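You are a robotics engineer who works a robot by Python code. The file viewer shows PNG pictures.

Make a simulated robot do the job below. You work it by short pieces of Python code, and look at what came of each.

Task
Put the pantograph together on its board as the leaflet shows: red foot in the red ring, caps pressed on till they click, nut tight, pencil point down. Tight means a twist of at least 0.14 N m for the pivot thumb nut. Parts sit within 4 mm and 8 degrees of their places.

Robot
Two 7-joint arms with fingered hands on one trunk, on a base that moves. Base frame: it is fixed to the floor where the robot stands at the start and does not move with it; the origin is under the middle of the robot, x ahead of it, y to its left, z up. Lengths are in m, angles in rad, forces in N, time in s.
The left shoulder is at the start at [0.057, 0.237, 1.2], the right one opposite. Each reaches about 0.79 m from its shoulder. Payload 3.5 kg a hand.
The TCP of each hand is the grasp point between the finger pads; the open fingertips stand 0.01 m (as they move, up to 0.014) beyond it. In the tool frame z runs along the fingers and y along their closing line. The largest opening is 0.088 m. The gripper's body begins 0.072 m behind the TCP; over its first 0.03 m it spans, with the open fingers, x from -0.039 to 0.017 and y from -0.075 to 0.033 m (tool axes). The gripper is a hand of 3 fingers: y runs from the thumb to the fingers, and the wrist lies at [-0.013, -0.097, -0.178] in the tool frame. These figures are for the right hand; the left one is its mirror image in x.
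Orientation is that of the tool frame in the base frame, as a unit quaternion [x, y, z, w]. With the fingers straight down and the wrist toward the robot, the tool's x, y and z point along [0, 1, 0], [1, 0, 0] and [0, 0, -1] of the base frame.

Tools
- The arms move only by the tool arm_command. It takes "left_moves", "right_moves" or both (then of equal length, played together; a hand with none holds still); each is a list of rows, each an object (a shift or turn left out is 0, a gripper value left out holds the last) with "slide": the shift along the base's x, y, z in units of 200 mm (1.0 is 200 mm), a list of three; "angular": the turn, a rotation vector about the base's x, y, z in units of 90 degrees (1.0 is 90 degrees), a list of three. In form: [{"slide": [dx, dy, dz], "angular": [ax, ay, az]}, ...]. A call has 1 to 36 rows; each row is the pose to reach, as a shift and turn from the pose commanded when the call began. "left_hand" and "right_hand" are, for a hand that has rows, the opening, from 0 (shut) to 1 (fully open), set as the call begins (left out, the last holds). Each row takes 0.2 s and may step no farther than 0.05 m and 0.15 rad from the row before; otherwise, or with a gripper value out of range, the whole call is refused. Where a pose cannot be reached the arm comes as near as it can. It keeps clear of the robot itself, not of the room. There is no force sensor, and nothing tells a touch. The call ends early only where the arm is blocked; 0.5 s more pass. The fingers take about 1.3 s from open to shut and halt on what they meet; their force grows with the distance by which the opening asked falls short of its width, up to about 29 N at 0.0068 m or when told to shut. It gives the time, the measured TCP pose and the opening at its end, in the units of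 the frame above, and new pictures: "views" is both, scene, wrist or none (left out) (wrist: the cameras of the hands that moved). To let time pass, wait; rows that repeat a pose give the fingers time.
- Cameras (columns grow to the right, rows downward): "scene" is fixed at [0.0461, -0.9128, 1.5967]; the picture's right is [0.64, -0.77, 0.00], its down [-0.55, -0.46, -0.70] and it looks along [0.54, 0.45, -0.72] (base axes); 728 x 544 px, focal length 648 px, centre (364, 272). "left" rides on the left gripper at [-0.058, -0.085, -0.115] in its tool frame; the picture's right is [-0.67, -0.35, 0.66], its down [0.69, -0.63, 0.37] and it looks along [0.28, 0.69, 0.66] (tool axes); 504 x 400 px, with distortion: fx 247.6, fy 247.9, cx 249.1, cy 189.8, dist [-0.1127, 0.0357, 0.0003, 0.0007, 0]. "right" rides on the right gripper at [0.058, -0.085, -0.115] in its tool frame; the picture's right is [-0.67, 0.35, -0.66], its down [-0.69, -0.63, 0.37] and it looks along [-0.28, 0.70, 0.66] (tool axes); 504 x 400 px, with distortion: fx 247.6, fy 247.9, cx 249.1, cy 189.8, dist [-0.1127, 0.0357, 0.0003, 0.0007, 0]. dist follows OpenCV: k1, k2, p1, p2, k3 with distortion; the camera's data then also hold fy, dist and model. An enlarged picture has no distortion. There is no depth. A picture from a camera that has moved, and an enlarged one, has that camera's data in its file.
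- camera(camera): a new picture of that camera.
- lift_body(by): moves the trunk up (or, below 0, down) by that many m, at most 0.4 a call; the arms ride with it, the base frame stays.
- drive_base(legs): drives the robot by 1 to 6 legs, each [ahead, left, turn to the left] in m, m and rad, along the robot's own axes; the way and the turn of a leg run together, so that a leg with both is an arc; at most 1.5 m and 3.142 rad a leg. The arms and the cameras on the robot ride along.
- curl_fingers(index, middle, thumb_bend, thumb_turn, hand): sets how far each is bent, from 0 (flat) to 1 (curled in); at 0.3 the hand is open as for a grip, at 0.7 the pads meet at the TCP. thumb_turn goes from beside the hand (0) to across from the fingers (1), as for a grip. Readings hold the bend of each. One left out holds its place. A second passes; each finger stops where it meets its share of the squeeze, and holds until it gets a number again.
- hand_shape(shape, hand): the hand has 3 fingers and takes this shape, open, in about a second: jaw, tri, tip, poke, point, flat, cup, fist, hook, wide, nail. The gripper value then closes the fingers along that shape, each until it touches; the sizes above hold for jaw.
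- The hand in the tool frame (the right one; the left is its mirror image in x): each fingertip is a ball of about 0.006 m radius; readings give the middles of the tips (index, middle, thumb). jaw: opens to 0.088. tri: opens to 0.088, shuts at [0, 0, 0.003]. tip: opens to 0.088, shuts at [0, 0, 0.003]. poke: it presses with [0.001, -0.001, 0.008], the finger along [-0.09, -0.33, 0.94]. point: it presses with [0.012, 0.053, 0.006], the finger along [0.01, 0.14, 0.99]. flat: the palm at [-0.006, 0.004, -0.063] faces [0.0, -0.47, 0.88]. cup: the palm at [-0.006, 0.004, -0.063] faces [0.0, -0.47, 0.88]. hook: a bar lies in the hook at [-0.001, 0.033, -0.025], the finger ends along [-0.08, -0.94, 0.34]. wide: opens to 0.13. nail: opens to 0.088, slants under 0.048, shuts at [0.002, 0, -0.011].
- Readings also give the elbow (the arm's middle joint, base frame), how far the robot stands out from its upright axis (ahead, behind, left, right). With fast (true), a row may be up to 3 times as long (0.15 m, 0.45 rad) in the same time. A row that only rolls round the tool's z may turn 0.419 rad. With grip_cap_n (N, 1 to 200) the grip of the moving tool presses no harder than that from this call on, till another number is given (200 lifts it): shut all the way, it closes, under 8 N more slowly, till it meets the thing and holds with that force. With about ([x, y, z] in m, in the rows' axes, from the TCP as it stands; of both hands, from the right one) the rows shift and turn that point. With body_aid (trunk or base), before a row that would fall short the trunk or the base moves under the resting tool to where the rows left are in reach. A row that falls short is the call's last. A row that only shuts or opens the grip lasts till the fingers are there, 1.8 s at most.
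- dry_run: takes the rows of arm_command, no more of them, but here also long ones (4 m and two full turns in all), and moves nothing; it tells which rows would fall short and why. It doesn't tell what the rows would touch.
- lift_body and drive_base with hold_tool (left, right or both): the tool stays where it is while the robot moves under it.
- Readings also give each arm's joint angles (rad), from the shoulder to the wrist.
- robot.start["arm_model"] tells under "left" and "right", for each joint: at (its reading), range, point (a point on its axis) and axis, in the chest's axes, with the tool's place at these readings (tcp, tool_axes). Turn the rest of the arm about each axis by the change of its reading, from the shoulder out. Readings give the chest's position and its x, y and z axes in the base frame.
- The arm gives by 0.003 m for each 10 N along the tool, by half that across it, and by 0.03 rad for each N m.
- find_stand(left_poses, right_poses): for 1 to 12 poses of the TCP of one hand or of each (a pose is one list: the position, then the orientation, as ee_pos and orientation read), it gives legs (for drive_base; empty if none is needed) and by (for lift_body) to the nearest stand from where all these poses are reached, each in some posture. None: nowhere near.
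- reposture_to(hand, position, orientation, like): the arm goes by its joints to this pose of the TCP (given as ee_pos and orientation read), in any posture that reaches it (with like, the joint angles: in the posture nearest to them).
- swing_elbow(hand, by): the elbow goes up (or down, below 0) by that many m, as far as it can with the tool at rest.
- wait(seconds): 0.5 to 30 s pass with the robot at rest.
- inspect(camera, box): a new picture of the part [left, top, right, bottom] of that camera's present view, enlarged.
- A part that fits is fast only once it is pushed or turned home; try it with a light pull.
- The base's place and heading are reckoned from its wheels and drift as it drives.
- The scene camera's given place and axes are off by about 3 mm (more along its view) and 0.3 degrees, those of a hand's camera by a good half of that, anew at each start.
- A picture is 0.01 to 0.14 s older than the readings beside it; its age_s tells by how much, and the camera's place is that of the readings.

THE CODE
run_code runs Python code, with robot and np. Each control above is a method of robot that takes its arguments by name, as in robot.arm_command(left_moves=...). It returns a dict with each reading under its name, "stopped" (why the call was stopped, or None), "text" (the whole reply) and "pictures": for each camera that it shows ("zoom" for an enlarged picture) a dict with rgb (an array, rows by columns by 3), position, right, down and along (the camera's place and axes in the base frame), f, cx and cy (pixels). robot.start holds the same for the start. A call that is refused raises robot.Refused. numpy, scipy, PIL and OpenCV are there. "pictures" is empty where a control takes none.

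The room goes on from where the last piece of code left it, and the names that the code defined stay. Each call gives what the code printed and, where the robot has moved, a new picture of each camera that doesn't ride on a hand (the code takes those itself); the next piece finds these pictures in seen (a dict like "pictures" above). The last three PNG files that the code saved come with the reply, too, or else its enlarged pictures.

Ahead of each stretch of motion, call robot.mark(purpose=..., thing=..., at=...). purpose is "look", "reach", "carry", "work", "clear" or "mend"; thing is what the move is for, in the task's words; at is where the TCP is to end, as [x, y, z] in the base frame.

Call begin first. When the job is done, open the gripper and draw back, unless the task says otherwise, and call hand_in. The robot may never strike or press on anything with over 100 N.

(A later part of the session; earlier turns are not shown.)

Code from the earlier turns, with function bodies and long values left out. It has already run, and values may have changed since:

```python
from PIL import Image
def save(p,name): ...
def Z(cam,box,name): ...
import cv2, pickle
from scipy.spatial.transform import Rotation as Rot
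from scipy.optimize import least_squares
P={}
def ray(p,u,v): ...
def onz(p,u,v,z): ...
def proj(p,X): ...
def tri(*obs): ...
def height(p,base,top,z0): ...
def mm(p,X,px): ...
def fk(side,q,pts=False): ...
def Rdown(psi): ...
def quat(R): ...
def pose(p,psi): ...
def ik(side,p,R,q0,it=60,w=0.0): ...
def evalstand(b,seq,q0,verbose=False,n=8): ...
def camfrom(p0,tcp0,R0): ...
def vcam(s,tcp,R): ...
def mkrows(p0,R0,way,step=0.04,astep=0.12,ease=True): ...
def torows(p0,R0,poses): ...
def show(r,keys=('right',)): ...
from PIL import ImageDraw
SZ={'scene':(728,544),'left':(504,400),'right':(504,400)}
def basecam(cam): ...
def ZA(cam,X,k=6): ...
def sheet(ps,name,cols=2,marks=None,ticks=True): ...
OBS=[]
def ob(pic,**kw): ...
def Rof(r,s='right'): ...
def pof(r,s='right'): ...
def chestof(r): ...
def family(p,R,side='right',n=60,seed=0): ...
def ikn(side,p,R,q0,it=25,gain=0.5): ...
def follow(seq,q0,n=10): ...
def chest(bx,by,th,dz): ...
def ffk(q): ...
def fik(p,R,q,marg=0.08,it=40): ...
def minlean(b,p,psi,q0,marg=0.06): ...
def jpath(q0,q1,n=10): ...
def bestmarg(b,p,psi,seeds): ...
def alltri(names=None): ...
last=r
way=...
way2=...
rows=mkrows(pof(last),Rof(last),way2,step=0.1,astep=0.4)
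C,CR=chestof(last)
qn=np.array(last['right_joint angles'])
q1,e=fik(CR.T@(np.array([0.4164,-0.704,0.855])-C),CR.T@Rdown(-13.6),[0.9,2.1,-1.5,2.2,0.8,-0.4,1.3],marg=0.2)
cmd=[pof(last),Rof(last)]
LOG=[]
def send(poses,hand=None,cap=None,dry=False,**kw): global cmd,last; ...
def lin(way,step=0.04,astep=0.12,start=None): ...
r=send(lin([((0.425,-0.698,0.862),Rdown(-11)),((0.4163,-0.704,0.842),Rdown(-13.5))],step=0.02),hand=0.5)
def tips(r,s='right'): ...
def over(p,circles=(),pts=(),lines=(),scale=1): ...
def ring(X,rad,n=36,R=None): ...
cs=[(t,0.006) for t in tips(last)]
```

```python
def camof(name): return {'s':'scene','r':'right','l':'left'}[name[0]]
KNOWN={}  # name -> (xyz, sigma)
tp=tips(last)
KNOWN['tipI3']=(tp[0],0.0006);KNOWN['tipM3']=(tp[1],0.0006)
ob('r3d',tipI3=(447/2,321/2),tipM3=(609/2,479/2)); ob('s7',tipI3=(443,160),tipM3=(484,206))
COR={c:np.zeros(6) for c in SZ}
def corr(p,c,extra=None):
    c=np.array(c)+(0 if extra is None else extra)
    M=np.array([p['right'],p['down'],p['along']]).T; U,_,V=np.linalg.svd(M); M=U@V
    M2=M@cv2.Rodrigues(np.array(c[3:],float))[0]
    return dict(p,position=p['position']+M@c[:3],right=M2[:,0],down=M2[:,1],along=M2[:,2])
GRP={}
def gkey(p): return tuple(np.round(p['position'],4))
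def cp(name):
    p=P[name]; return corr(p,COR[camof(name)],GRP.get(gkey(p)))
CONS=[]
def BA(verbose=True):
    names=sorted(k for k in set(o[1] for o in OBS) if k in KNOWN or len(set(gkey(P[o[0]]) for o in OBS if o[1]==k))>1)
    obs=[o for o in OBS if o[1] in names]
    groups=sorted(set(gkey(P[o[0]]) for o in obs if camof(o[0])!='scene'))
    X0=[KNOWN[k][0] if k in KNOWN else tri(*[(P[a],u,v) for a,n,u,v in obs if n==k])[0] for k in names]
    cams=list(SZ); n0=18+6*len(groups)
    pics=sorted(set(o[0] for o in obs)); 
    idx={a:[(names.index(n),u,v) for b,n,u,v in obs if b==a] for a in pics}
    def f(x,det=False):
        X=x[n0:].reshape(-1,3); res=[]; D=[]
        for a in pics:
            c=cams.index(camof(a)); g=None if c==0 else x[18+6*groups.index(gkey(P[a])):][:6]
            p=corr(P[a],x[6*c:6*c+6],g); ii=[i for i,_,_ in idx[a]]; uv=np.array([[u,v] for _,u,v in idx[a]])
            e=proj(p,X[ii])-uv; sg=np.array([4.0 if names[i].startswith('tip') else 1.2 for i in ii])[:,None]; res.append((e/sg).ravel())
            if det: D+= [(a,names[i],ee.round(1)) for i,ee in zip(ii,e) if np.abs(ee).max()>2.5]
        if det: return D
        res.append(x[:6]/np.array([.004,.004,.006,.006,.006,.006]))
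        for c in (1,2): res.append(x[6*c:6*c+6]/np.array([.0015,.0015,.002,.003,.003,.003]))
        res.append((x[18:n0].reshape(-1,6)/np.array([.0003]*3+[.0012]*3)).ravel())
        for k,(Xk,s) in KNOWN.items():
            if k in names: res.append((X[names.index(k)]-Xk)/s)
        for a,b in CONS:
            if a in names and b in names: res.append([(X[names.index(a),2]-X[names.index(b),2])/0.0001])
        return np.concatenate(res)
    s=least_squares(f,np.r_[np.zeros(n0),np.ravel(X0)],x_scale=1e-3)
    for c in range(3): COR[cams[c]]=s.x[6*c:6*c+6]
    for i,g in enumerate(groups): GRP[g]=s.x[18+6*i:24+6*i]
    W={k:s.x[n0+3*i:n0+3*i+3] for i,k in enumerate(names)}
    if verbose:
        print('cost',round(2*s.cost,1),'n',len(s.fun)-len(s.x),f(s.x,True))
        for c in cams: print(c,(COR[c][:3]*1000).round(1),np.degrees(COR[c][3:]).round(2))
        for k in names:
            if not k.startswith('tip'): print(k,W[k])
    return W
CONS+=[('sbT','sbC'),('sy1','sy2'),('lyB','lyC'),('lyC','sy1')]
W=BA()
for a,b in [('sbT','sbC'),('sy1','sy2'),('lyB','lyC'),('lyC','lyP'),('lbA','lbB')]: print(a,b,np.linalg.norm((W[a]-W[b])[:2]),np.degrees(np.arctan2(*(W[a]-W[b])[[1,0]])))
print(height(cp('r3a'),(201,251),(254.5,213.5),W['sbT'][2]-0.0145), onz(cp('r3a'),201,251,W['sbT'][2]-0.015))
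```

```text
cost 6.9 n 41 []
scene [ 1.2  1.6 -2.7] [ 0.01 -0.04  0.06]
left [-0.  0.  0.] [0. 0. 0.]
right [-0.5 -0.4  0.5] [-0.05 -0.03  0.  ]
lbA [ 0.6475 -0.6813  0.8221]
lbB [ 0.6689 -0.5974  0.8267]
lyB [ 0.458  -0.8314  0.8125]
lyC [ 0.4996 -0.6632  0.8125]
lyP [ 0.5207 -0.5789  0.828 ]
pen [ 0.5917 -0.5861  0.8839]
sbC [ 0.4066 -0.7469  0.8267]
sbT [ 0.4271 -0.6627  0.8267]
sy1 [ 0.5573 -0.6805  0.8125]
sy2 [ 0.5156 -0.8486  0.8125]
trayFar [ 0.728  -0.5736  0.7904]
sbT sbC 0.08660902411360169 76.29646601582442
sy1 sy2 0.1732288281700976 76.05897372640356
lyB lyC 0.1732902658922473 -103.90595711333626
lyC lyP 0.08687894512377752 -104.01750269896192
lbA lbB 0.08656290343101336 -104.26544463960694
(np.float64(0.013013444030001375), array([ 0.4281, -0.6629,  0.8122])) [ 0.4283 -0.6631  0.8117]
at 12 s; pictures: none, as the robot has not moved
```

```python
def sync():
    global cmd
    cmd=[pof(last),Rof(last)]
def hold(n=1): return [(cmd[0].copy(),cmd[1].copy()) for _ in range(n)]
sync()
g=np.r_[((W['sbT']+W['sbC'])/2)[:2],0.8125]
r=send(lin([(g+[0,0,0.008],Rdown(-13.7)),(g,Rdown(-13.7))],step=0.015))
r=send(hold(1),hand=0.0,cap=18)
print(r['right_fingertips'],r['right_bend'])
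P['r4a']=ZA('right',W['sbT']-[0,0,0.008],6);P['r4b']=ZA('right',pof(last),5)
sheet([over(cp('r4a'),pts=[W['sbT']]),over(cp('r4b'),[(t,0.006) for t in tips(last)])],'a.png')
P['s8']=ZA('scene',g,6);save(P['s8'],'b.png')
```

```text
t 13.4 stopped None
right [ 0.4178 -0.7056  0.8127] psi -13.49 zaxis [-0.0025  0.0031 -1.    ] w 0.0434 q [-0.41  1.98 -0.54  2.15 -0.18 -0.55  2.47] elbow [0.2073, -0.7393, 1.2545]
  err mm [ 1.  -0.8  0.2] deg [0.18 0.14 0.21]
t 15.1 stopped None
right [ 0.4178 -0.7054  0.8129] psi -13.49 zaxis [-0.0009  0.0044 -1.    ] w 0.0171 q [-0.41  1.98 -0.55  2.15 -0.18 -0.55  2.47] elbow [0.2073, -0.7393, 1.2545]
  err mm [ 1.  -0.6  0.4] deg [0.25 0.05 0.21]
[[0.0047, 0.0127, 0.0031], [-0.0091, 0.014, 0.0024], [-0.0002, -0.0154, 0.002]] [0.64, 0.63, 0.61, 1.0]
a.png tile 504 396
at 15 s; pictures: scene, a.png, b.png
```

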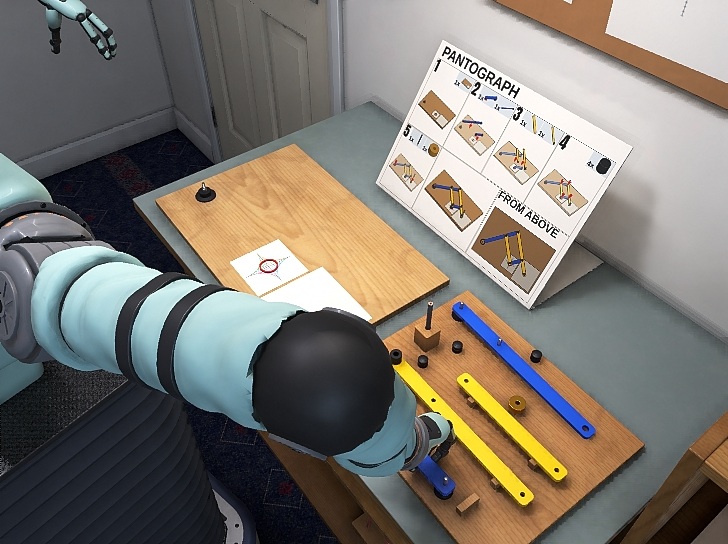

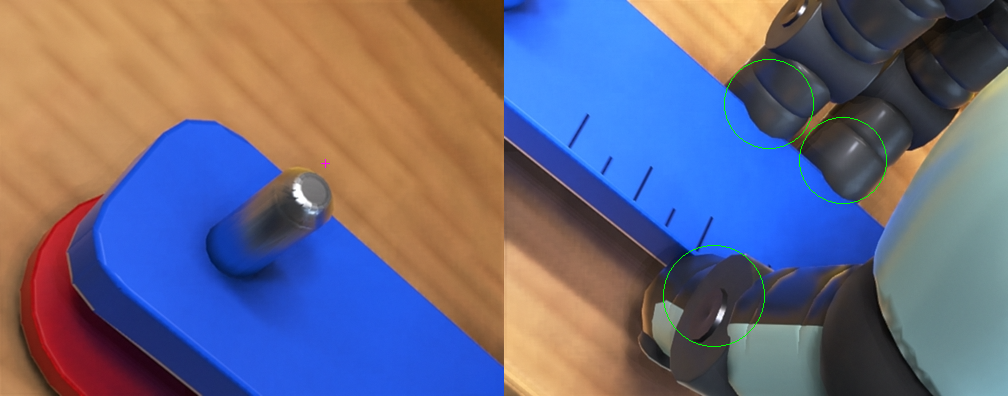

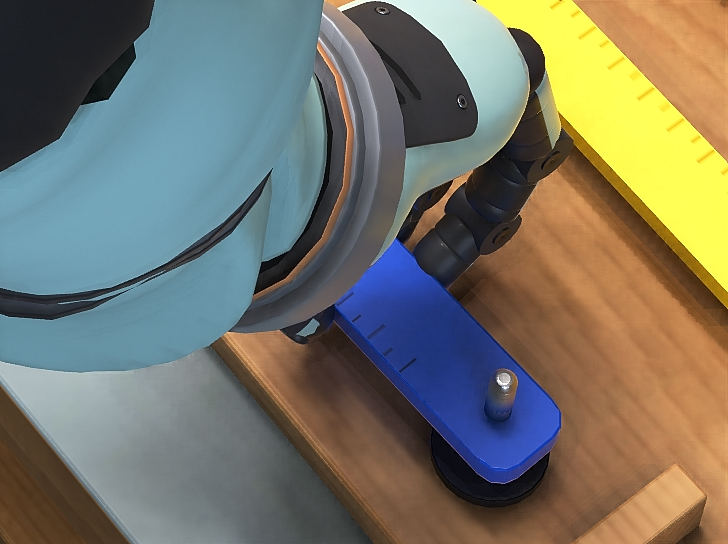

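```python
P['l3a']=ZA('left',(0.548,-0.281,0.797),6);P['l3b']=ZA('left',(0.606,-0.046,0.81),6)
save(over(P['l3a'],scale=2),'a.png');save(over(P['l3b'],scale=2),'b.png')
P['sPiv2']=ZA('scene',(0.606,-0.046,0.81),6)
def crop(p,box,k):
    l,t,r_,b=box; im=Image.fromarray(p['rgb']).crop(box).resize(((r_-l)*k,(b-t)*k),Image.BICUBIC)
    return dict(p,rgb=np.array(im),f=p['f']*k,cx=(p['cx']-l+0.5)*k-0.5,cy=(p['cy']-t+0.5)*k-0.5)
P['sPiv3']=crop(P['sPiv2'],(264,172,464,372),4); save(P['sPiv3'],'c.png')
```

```text
at 15 s; pictures: a.png, b.png, c.png
```

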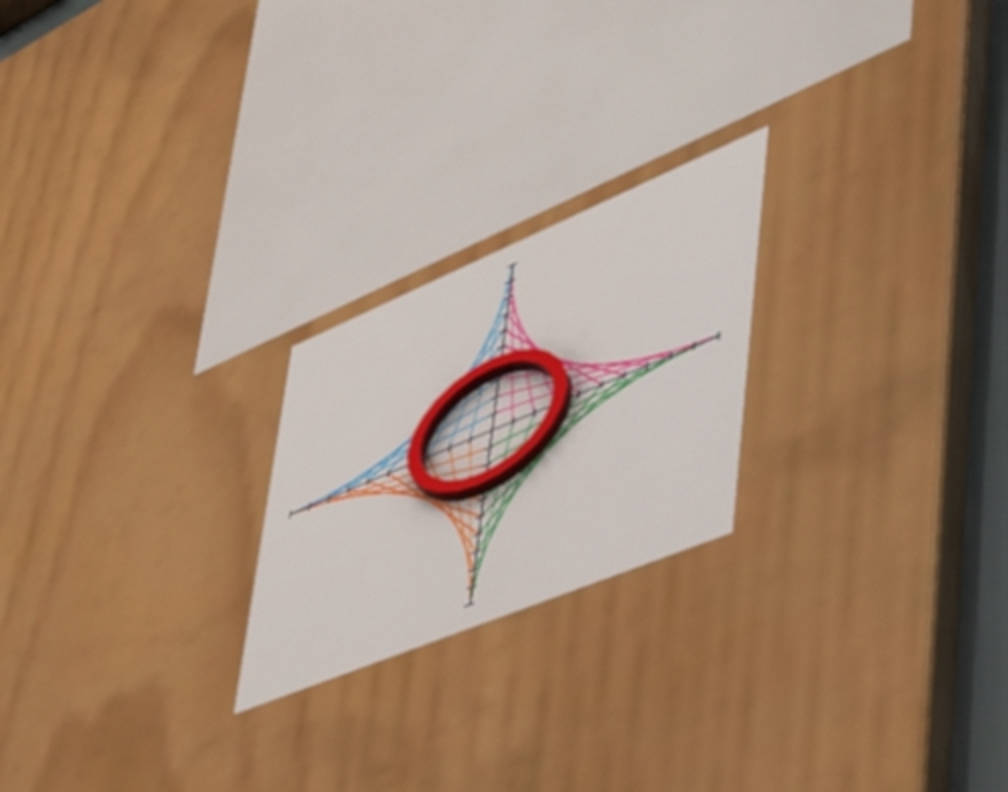

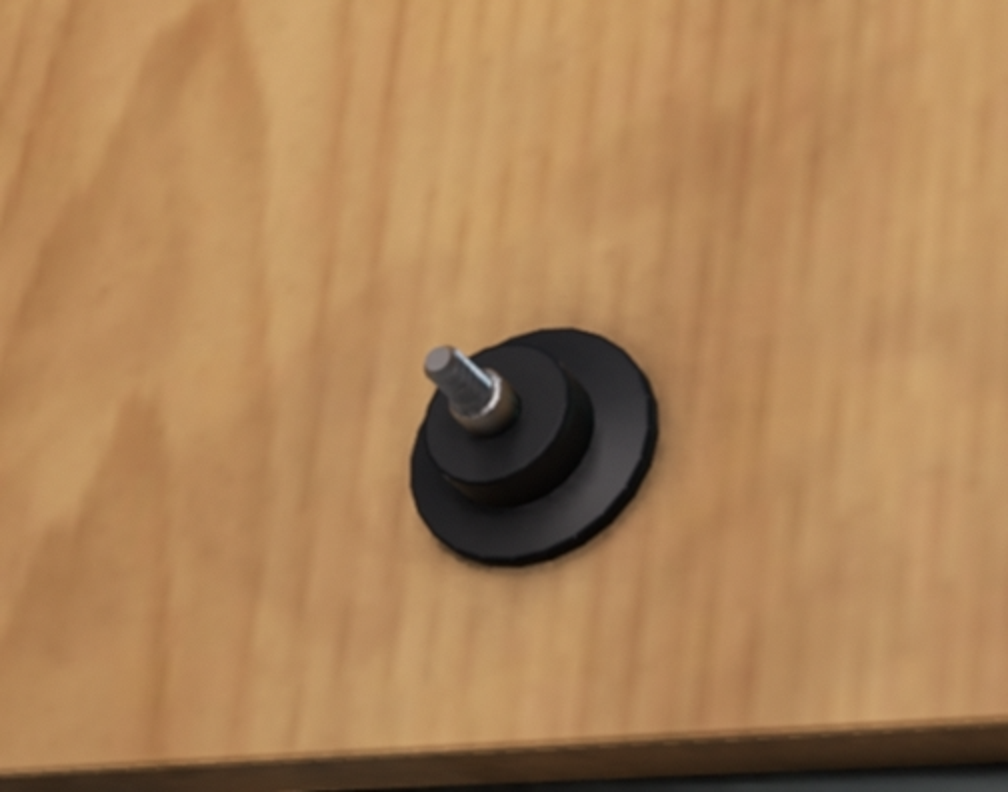

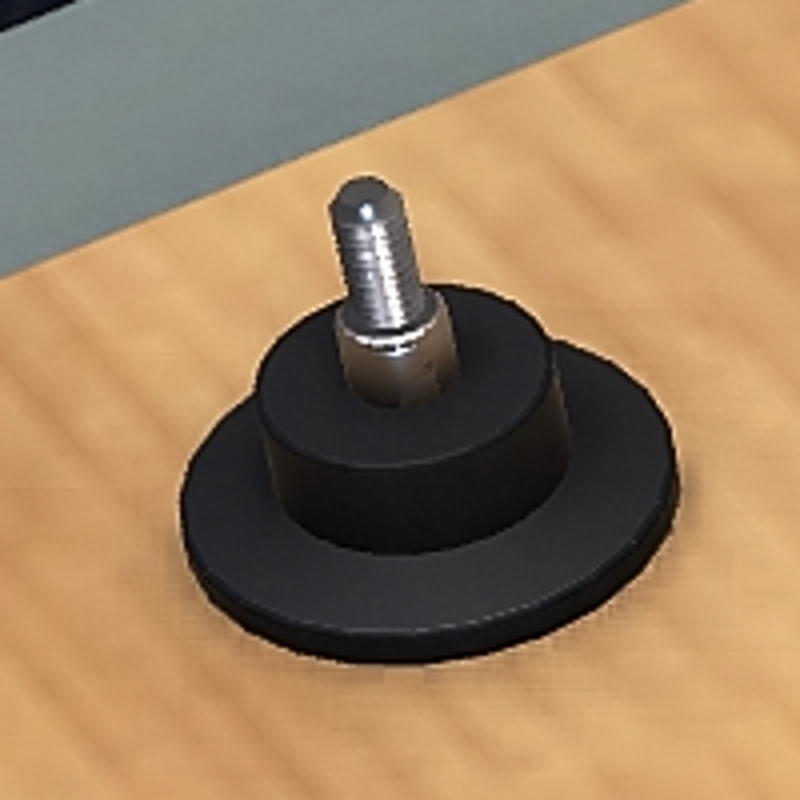

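```python
h=lambda u,v:((u+0.5)/2-0.5,(v+0.5)/2-0.5)
ob('sPiv2',Otop=(354.4,219.6),Osh=(364.6,265.6)); ob('l3b',Otop=h(440,360),Osh=h(497,414))
ob('sRing2',stPV=(281,184),stPU=(486,207),stMV=(436,358),stMU=(222,334),pa=(416,104),pb=(597,296),pc=(294,449),pd=(120,242))
ob('l3a',stPV=h(469,604),stPU=h(290,514),stMV=h(512,265),stMU=h(719,336),pa=h(234,714),pb=h(292,346),pc=h(769,125),pd=h(733,532))
CONS+=[('pa',k) for k in ('pb','pc','pd','stPV','stPU','stMV','stMU')]
W=BA()
Tc=np.mean([W[k] for k in ('stPV','stPU','stMV','stMU')],0); print('T',Tc)
sheet([over(cp('sRing2'),lines=[ring(Tc+[0,0,0.003],0.013),ring(Tc+[0,0,0.003],0.016)]),over(cp('l3a'),lines=[ring(Tc+[0,0,0.003],0.013),ring(Tc+[0,0,0.003],0.016)])],'a.png')
O=W['Otop']; d=np.linalg.norm((Tc-O)[:2]); L=0.1732
hd=np.degrees(np.arctan2(*(Tc-O)[[1,0]])); al=np.degrees(np.arccos(d/2/L)); print(d,hd,al,hd+al,hd-al)
```

```text
cost 9.2 n 58 []
scene [ 0.7  1.4 -2.9] [-0.01 -0.02 -0.01]
left [ 0.2  0.  -0. ] [0.05 0.08 0.03]
right [-0.5 -0.3  0.5] [-0.02 -0.04 -0.03]
Osh [ 0.6057 -0.0442  0.8088]
Otop [ 0.6056 -0.0442  0.8274]
lbA [ 0.6477 -0.6811  0.8221]
lbB [ 0.669  -0.5972  0.8267]
lyB [ 0.4582 -0.8315  0.8125]
lyC [ 0.4997 -0.6632  0.8125]
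lyP [ 0.5207 -0.5788  0.8279]
pa [ 0.6093 -0.2408  0.7944]
pb [ 0.5854 -0.3381  0.7944]
pc [ 0.4886 -0.3143  0.7944]
pd [ 0.5124 -0.2168  0.7944]
pen [ 0.5916 -0.586   0.8839]
sbC [ 0.4067 -0.7469  0.8266]
sbT [ 0.4271 -0.6627  0.8266]
stMU [ 0.5061 -0.2667  0.7944]
stMV [ 0.5384 -0.32    0.7944]
stPU [ 0.5913 -0.288   0.7944]
stPV [ 0.5593 -0.2349  0.7944]
sy1 [ 0.5575 -0.6804  0.8125]
sy2 [ 0.5159 -0.8486  0.8124]
trayFar [ 0.7282 -0.5734  0.7902]
T [ 0.5488 -0.2774  0.7944]
a.png tile 728 544
0.24005976664319867 -103.69774504724394 46.1308957270656 -57.56684932017834 -149.82864077430955
at 15 s; pictures: a.png
```

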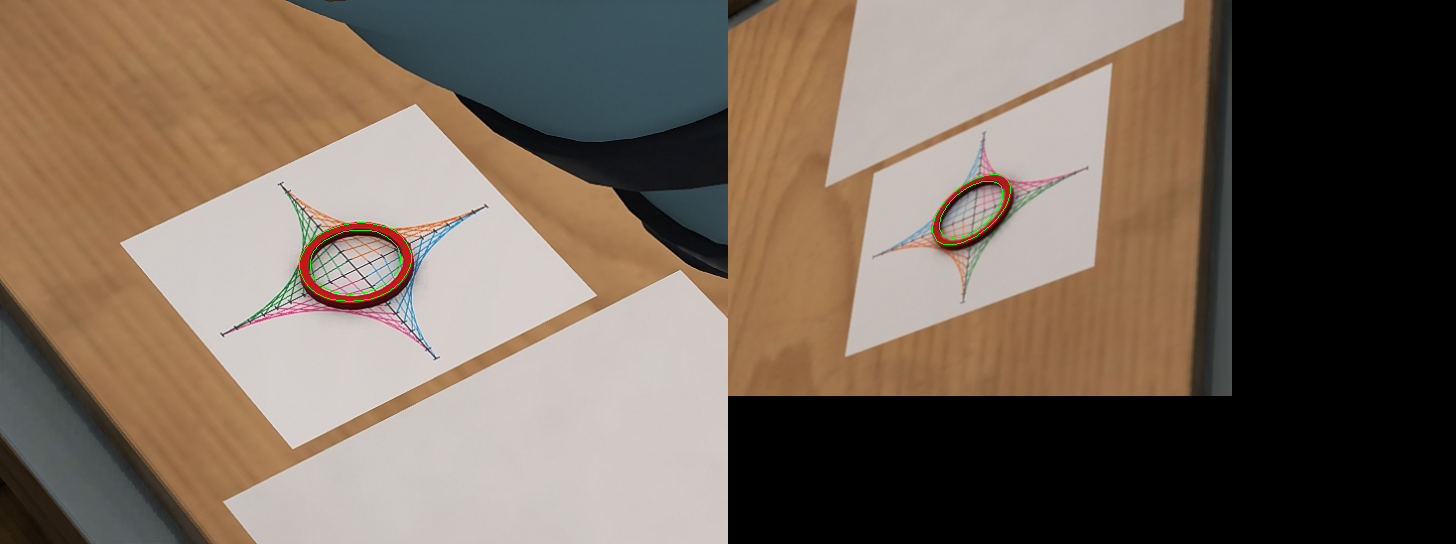

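```python
a=onz(cp('r4a'),313,191,0.8266); b=onz(cp('s8'),505,380,0.8266)
print(a,b,np.linalg.norm(a-b),np.degrees(np.arctan2(*(b-a)[[1,0]])))
Rm=Rof(last);pm=pof(last); aT=Rm.T@(a-pm); bT=Rm.T@(b-pm); print(aT,bT)
def U(deg): return np.array([np.cos(np.radians(deg)),np.sin(np.radians(deg)),0])
HB=-57.57
psi=-13.49+(HB-np.degrees(np.arctan2(*(b-a)[[1,0]]))); print(psi)
tgt=np.r_[Tc[:2],0.8266+0.003+0.014]-Rdown(psi)@aT; print(tgt)
def spline(way,step=0.035,astep=0.11,start=None,ease=True):
    """smooth curve through waypoints (pos,R) with eased ends"""
    from scipy.interpolate import PchipInterpolator
    s=start or cmd
    ps=np.array([s[0]]+[w[0] for w in way],float); Rs=[s[1]]+[w[1] for w in way]
    rvs=[Rot.from_matrix(Rs[i+1]@Rs[i].T).as_rotvec() for i in range(len(way))]
    seg=[max(np.linalg.norm(ps[i+1]-ps[i])/(way[i][2] if len(way[i])>2 else step),np.linalg.norm(rvs[i])/astep,0.3) for i in range(len(way))]
    t=np.r_[0,np.cumsum(seg)]; F=PchipInterpolator(t,ps)
    n=int(np.ceil(t[-1]))
    while True:
        out=[]
        for tt in np.linspace(0,t[-1],n+1)[1:]:
            i=min(len(way)-1,np.searchsorted(t,tt,side='right')-1); fr=(tt-t[i])/seg[i]
            out.append((F(tt),Rot.from_rotvec(rvs[i]*fr).as_matrix()@Rs[i]))
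        pp=np.array([ps[0]]+[o[0] for o in out])
        if np.linalg.norm(np.diff(pp,axis=0),axis=1).max()<0.049: return out
        n+=1
way=[(cmd[0]+[0,0,0.02],cmd[1],0.012),(cmd[0]+[0.012,0.02,0.058],Rdown(-12),0.025),((0.50,-0.55,0.878),Rdown(6),0.04),(tgt+[-0.004,-0.02,0.022],Rdown(psi-1),0.04),(tgt,Rdown(psi),0.012)]
poses=spline(way); send(poses,dry=True)
robot.mark(purpose='carry',thing='short blue bar with the red foot',at=(tgt-[0,0,0.014]).tolist())
r=send(poses)
P['r5a']=ZA('right',Tc+[0,0,0.025],4);P['l5']=ZA('left',Tc+[0.02,-0.035,0.025],6);P['s9']=ZA('scene',Tc+[0.02,-0.035,0.025],6)
save(over(P['r5a'],scale=2),'a.png');save(over(P['l5'],scale=2),'b.png');save(P['s9'],'c.png')
```

```text
[ 0.4238 -0.6627  0.8266] [ 0.4071 -0.7477  0.8266] 0.0866733095869735 -101.12657539183637
[ 0.043  -0.0042 -0.0135] [-0.0436 -0.0006 -0.0139]
30.066575391836366
[ 0.5739 -0.3126  0.8301]
16 every row is in reach
right fingertips at the last pose, as now bent (base frame): [[0.583, -0.301, 0.825], [0.591, -0.312, 0.826], [0.561, -0.32, 0.827]]
t 20.1 stopped None
right [ 0.5758 -0.3127  0.8278] psi 30.16 zaxis [-0.0055 -0.0015 -1.    ] w 0.0 q [ 0.71  0.78 -0.87  2.05  0.96 -1.42  1.1 ] elbow [0.3614, -0.6272, 0.9874]
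  err mm [ 1.9 -0.1 -2.3] deg [-0.08  0.31  0.09]
at 20 s; pictures: scene, a.png, b.png, c.png
```

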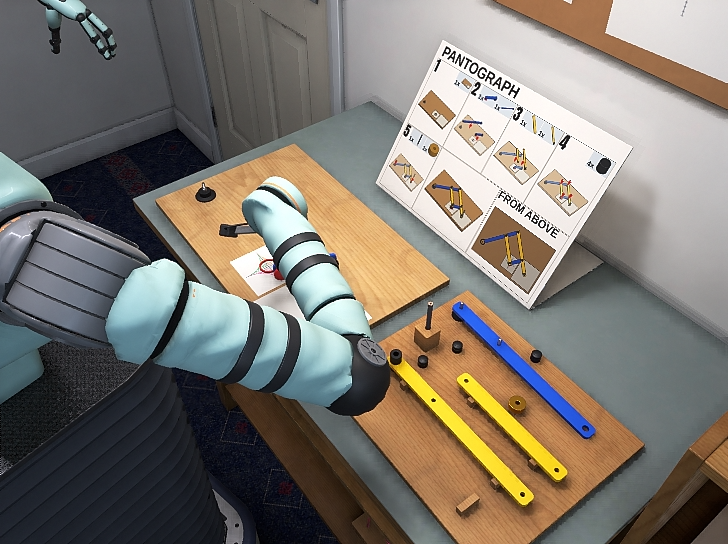

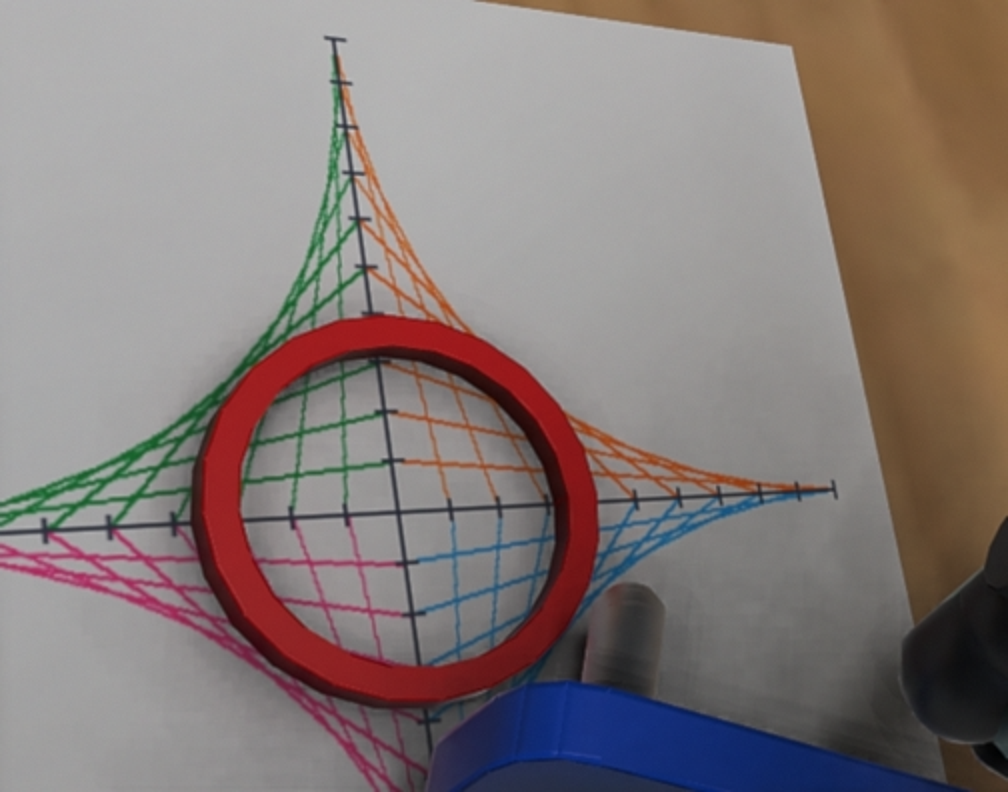

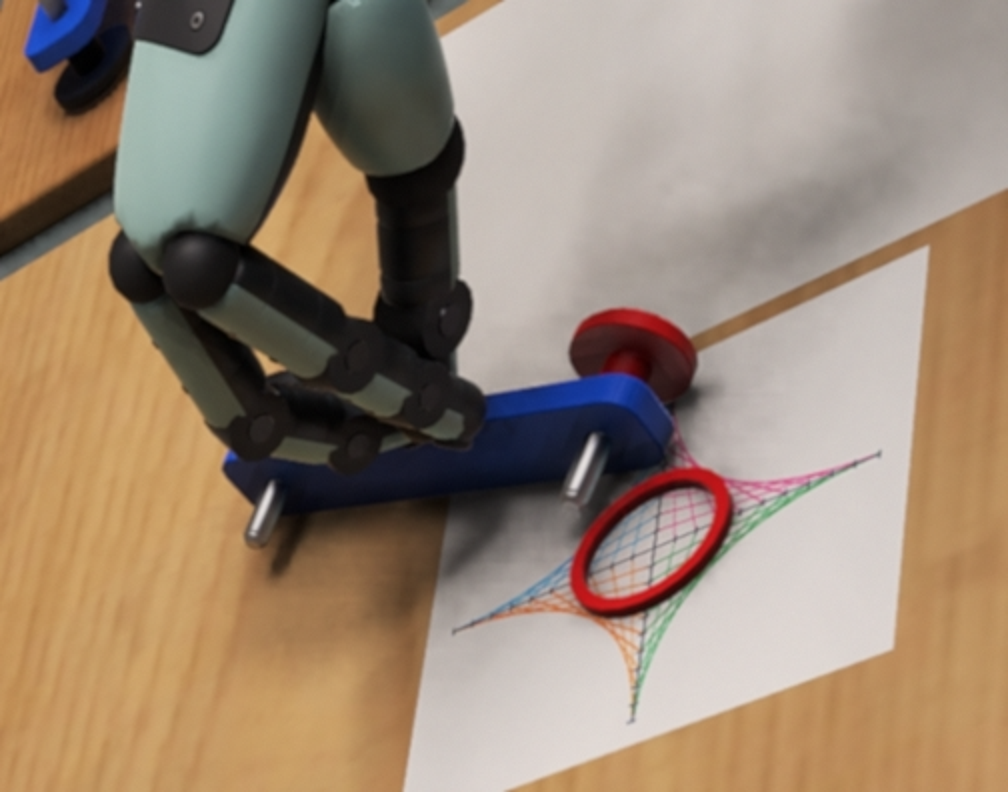

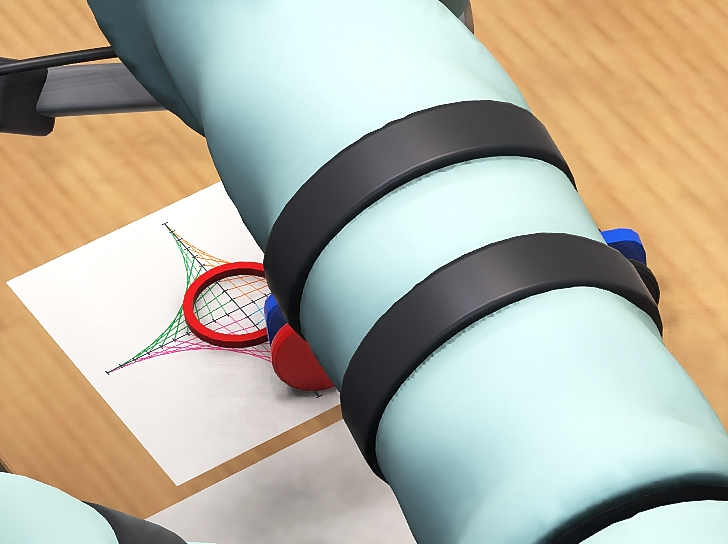

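```python
print(last['text'])
P['r5']=robot.camera(camera='right')['pictures']['right']
P['r5b']=ZA('right',pof(last)+[0,0,-0.01],2.5)
save(over(P['r5'],scale=2),'a.png');save(over(P['r5b'],[(t,0.006) for t in tips(last)],scale=2),'b.png')
save(over(cp('l5'),[(t,0.006) for t in tips(last)],scale=2),'c.png')
```

```text
time: 20.1
left_ee_pos: [0.5508, 0.153, 1.0498]
left_orientation: [0.966, 0.259, 0.001, -0.002]
left_grip_width: 0.0877
left_shape: jaw
left_bend: [0.3, 0.3, 0.3, 0.97]
left_fingertips: [[-0.0051, 0.0495, 0.0028], [0.0089, 0.0505, 0.0027], [-0.0002, -0.0499, 0.0008]]
left_joint angles: [0.349, 1.471, 0.096, 1.855, 2.436, -1.634, -0.143]
left_elbow: [0.2502, 0.3178, 1.1404]
right_ee_pos: [0.5758, -0.3127, 0.8278]
right_orientation: [0.499, 0.867, -0.002, -0.002]
right_grip_width: 0.0
right_shape: jaw
right_bend: [0.72, 0.71, 0.7, 1.0]
right_fingertips: [[0.0043, -0.0011, 0.0023], [-0.0105, 0.0027, 0.0029], [-0.0016, 0.0007, -0.0002]]
right_joint angles: [0.712, 0.775, -0.874, 2.053, 0.963, -1.422, 1.098]
right_elbow: [0.3614, -0.6272, 0.9874]
right joints allow a turn about the tool's z of: [1.571, -4.887]
trunk travel left (down, up): [-0.24, 0.215]
robot x, y, heading: [0.1274, -0.2179, -0.0]
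stands out: [0.488, 0.264, 0.601, 0.481]
chest position: [0.1392, -0.2149, 1.1639]
chest axes: [[0.9921, -0.002, -0.1251], [0.0019, 1.0, -0.0009], [0.1251, 0.0006, 0.9921]]
at 20 s; pictures: a.png, b.png, c.png
```

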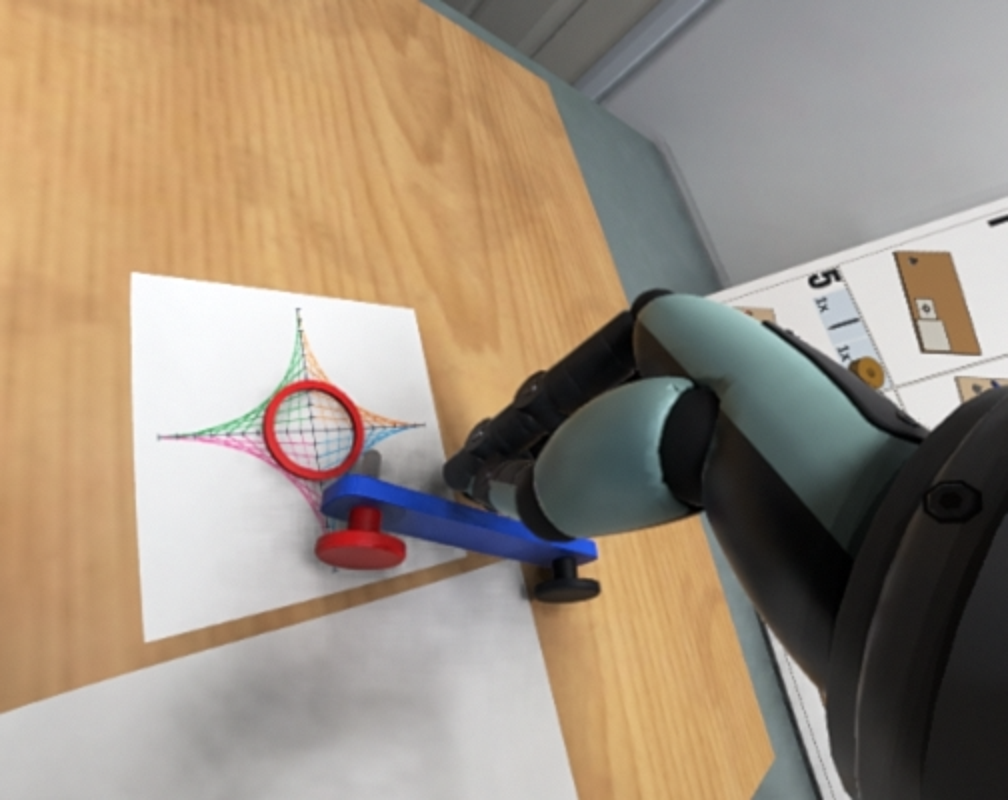

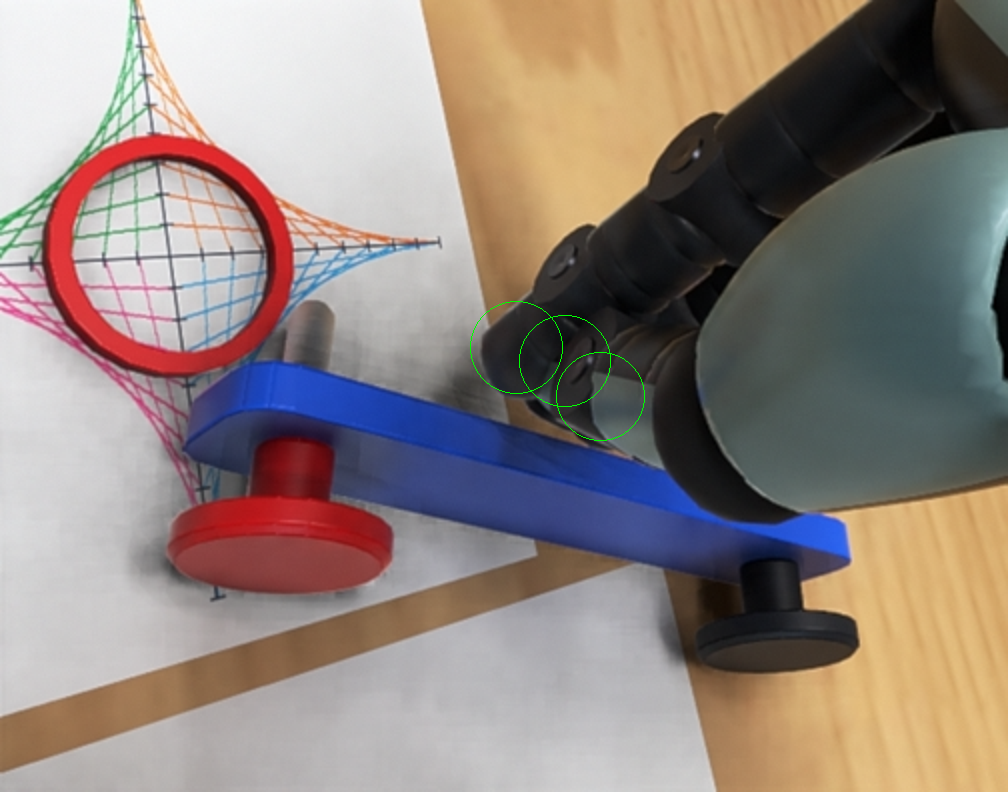

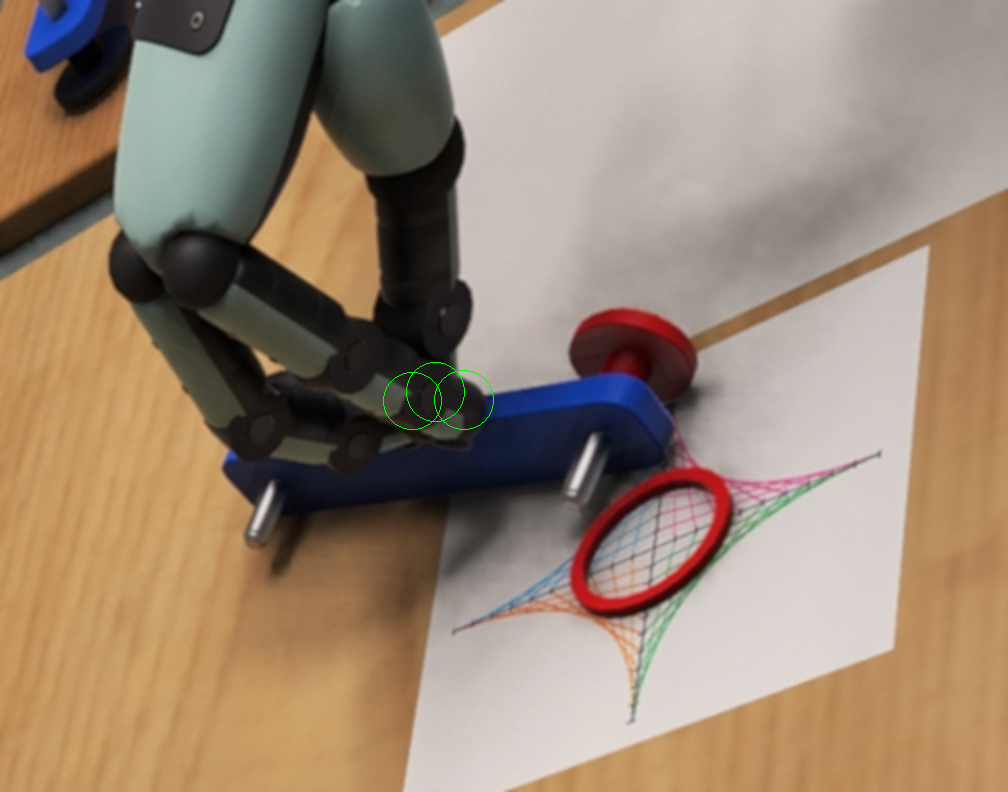

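```python
def rrect(x0,x1,w,rc,z,n=5):
    pts=[]
    for cx,cy,a0 in [(x1-rc,w-rc,0),(x0+rc,w-rc,90),(x0+rc,-w+rc,180),(x1-rc,-w+rc,270)]:
        for a in np.radians(np.linspace(a0,a0+90,n)): pts.append((cx+rc*np.cos(a),cy+rc*np.sin(a),z))
    return np.array(pts+[pts[0]])
DIM=dict(bot=0.0144,top=0.0204,pin=0.0344,w=0.010,end=0.010,rc=0.006,rf=0.012,rf2=0.013,tf=0.003)
def sbmodel(D=DIM,L=0.0866):
    ls=[rrect(-D['end'],L+D['end'],D['w'],D['rc'],D['bot']),rrect(-D['end'],L+D['end'],D['w'],D['rc'],D['top'])]
    for x,rf in ((0,D['rf']),(L,D['rf2'])):
        ls+=[ring((x,0,0),rf),ring((x,0,D['tf']),rf),ring((x,0,D['top']),0.003),ring((x,0,D['pin']),0.0015)]
    return ls
def place(ls,p,R): return [np.array(p)+l@R.T for l in ls]
Rz=lambda d:Rot.from_euler('z',d,degrees=True).as_matrix()
p0=W['sbT']-[0,0,DIM['pin']]; R0=Rz(np.degrees(np.arctan2(*(W['sbC']-W['sbT'])[[1,0]])))
ls=place(sbmodel(),p0,R0)
save(over(cp('r3a'),lines=ls,scale=2),'a.png');save(over(cp('s5'),lines=ls,scale=2),'b.png');save(over(cp('r2a'),lines=ls,scale=2),'c.png')
```

```text
at 20 s; pictures: a.png, b.png, c.png
```

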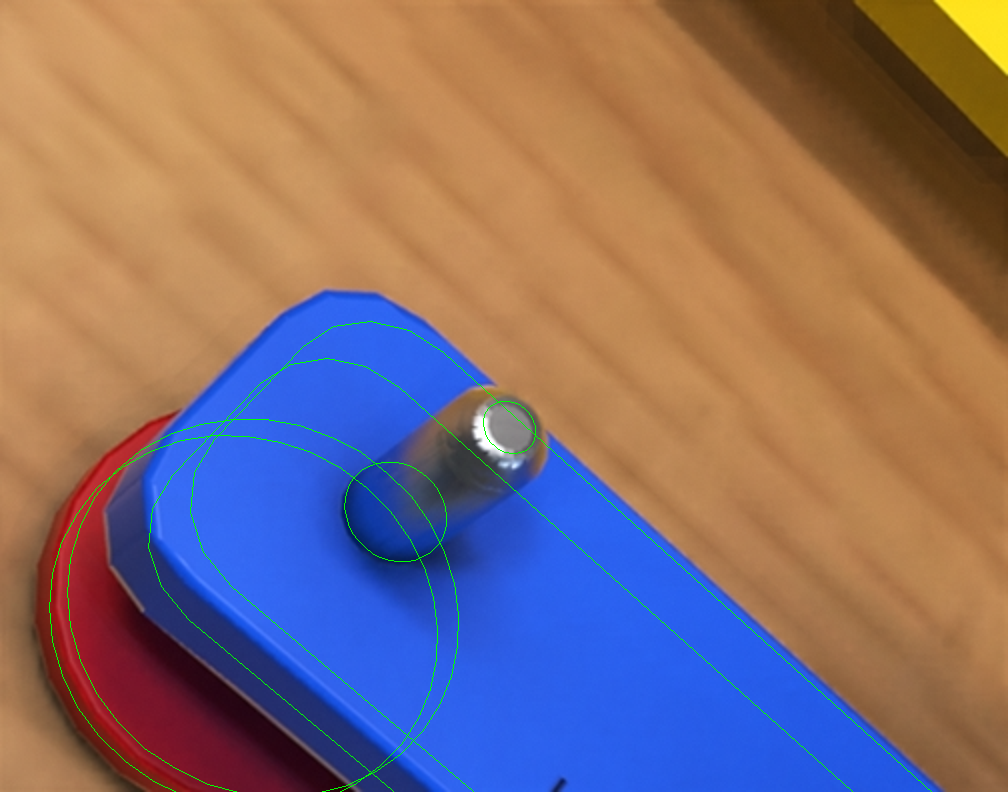

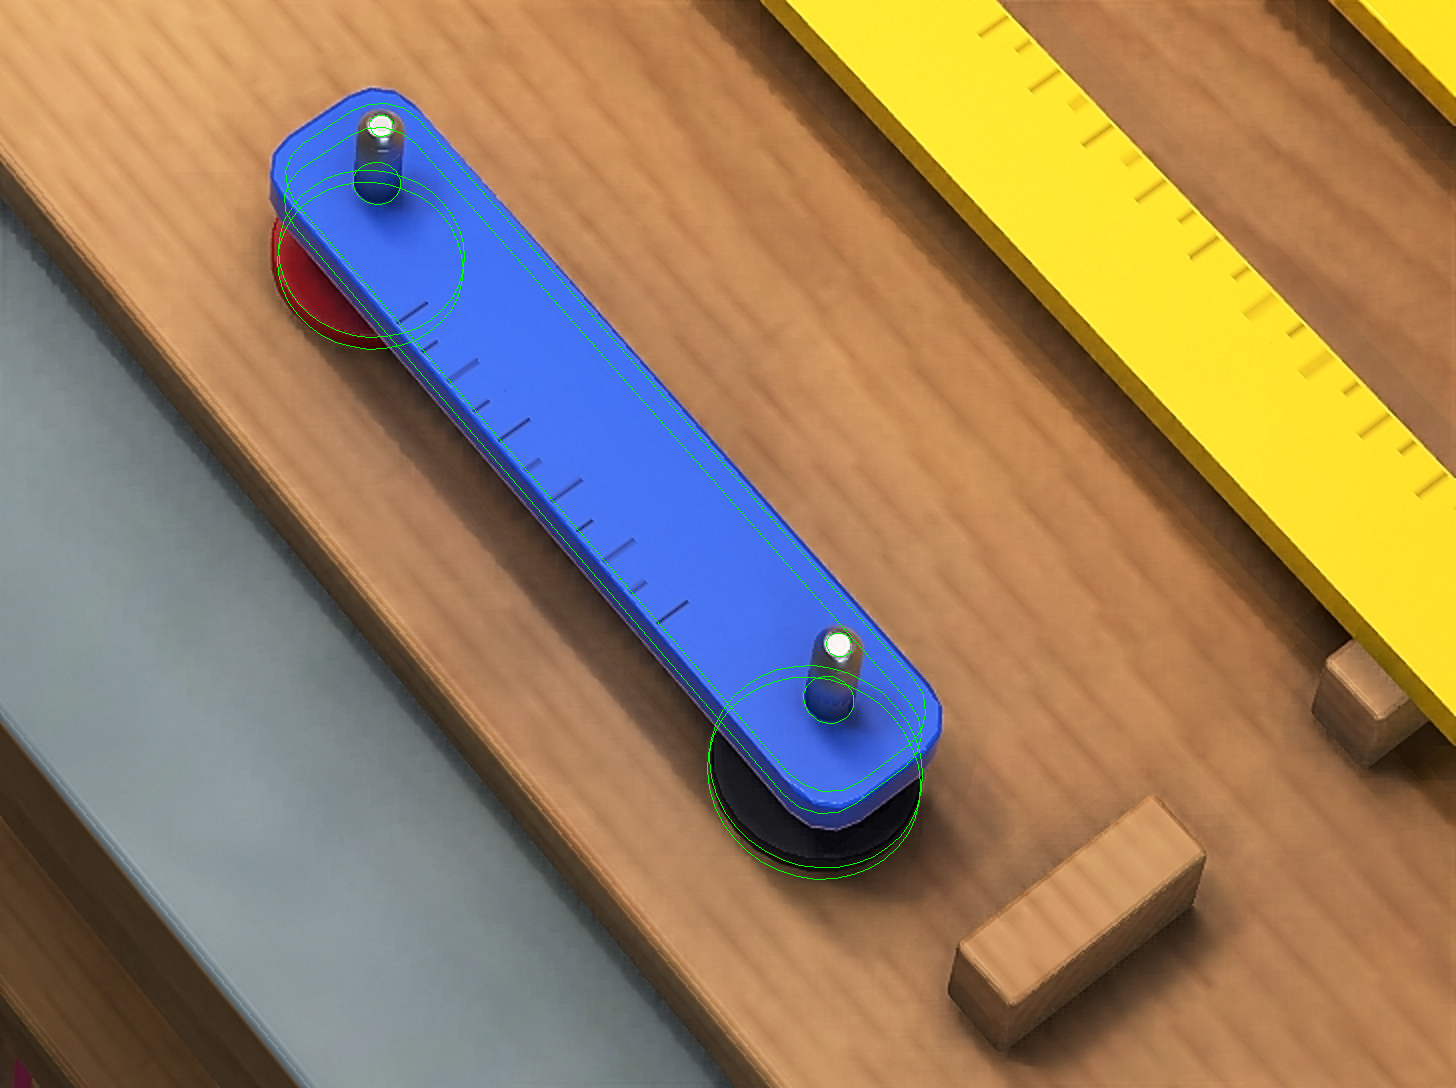

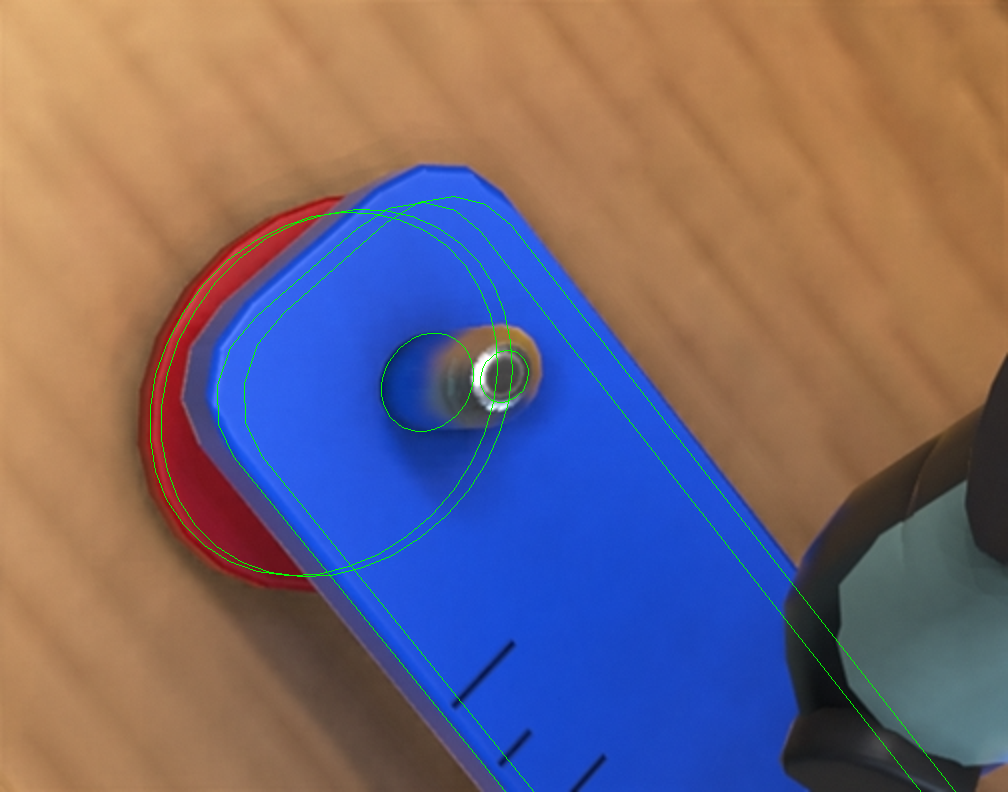

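```python
def intool(p,r,u,v,x):
    o,d=ray(p,u,v); R=Rof(r); o=R.T@(o-pof(r)); d=R.T@d; return o+d*(x-o[0])/d[0]
print('closed: index hubs',[intool(cp('r5b'),last,*h(*q),0.0043+0.007).round(4) for q in [(686,155),(563,261)]])
print('closed: thumb hub',intool(cp('r5b'),last,*h(583,368),0.007))
print('left view index',[intool(cp('l5'),last,*h(*q),0.0043+0.007).round(4) for q in [(352,357),(428,402)]],'thumb',intool(cp('l5'),last,*h(447,316),0.007))
rg_=LOG[2]; print(rg_['right_grip_width'])
print('hold: index DIP',intool(cp('r4b'),rg_,797-504,10,0.0047+0.007),'thumb hub',intool(cp('r4b'),rg_,710-504,313,0.007))
print('hold scene middle',[intool(cp('s8'),rg_,*q,-0.009-0.007).round(4) for q in [(556,155),(505,234)]])
print('0.044 open: index DIP',intool(cp('r3d'),LOG[0],*h(532,102),0.0052+0.007), 'scene middle',[intool(cp('s7'),LOG[0],*q,-0.008-0.007).round(4) for q in [(589,103),(546,180)]])
ob('r5b',stPU=h(439,242),stMV=h(218,597),pb=h(538,557)); ob('r5a',stPV=h(335,39),stPU=h(833,489),pa=h(792,46))
ob('l5',stPU=h(454,632),stPV=h(632,721),stMU=h(879,454),pd=h(893,649),pc=h(930,244))
W=BA(); Tc=np.mean([W[k] for k in ('stPV','stPU','stMV','stMU')],0); print(Tc)
save(over(cp('r5a'),lines=[ring(Tc+[0,0,0.003],0.013),ring(Tc+[0,0,0.003],0.016)],scale=2),'a.png')
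```

```text
closed: index hubs [array([ 0.0113,  0.0143, -0.0282]), array([ 0.0113,  0.0032, -0.0114])]
closed: thumb hub [ 0.007  -0.0129 -0.0199]
left view index [array([ 0.0113,  0.0139, -0.0291]), array([ 0.0113,  0.0068, -0.0087])] thumb [ 0.007  -0.006  -0.0158]
0.0171
hold: index DIP [ 0.0117  0.0202 -0.0059] thumb hub [ 0.007  -0.026  -0.0129]
hold scene middle [array([-0.016 ,  0.0368, -0.0291]), array([-0.016 ,  0.0248, -0.0077])]
0.044 open: index DIP [ 0.0122  0.0355 -0.007 ] scene middle [array([-0.015 ,  0.0483, -0.028 ]), array([-0.015 ,  0.0388, -0.006 ])]
cost 15.1 n 80 []
scene [-0.   1.3 -2.2] [-0.02  0.05 -0.01]
left [ 0.2 -1.2  0.2] [0.17 0.11 0.03]
right [-0.6 -0.5  1. ] [-0.03 -0.03 -0.02]
Osh [ 0.6056 -0.046   0.8094]
Otop [ 0.6055 -0.046   0.828 ]
lbA [ 0.6482 -0.6813  0.8217]
lbB [ 0.6695 -0.5974  0.8262]
lyB [ 0.4585 -0.8315  0.8122]
lyC [ 0.5001 -0.6633  0.8122]
lyP [ 0.5212 -0.5789  0.8275]
pa [ 0.609  -0.2426  0.7955]
pb [ 0.585  -0.3396  0.7955]
pc [ 0.4882 -0.3158  0.7955]
pd [ 0.5122 -0.2184  0.7955]
pen [ 0.5921 -0.5861  0.8835]
sbC [ 0.407  -0.7469  0.8264]
sbT [ 0.4275 -0.6628  0.8264]
stMU [ 0.5059 -0.2683  0.7955]
stMV [ 0.5381 -0.3215  0.7955]
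stPU [ 0.5909 -0.2895  0.7955]
stPV [ 0.5591 -0.2364  0.7955]
sy1 [ 0.5578 -0.6805  0.8122]
sy2 [ 0.5162 -0.8487  0.8122]
trayFar [ 0.7291 -0.5735  0.7895]
[ 0.5485 -0.2789  0.7955]
at 20 s; pictures: a.png
```

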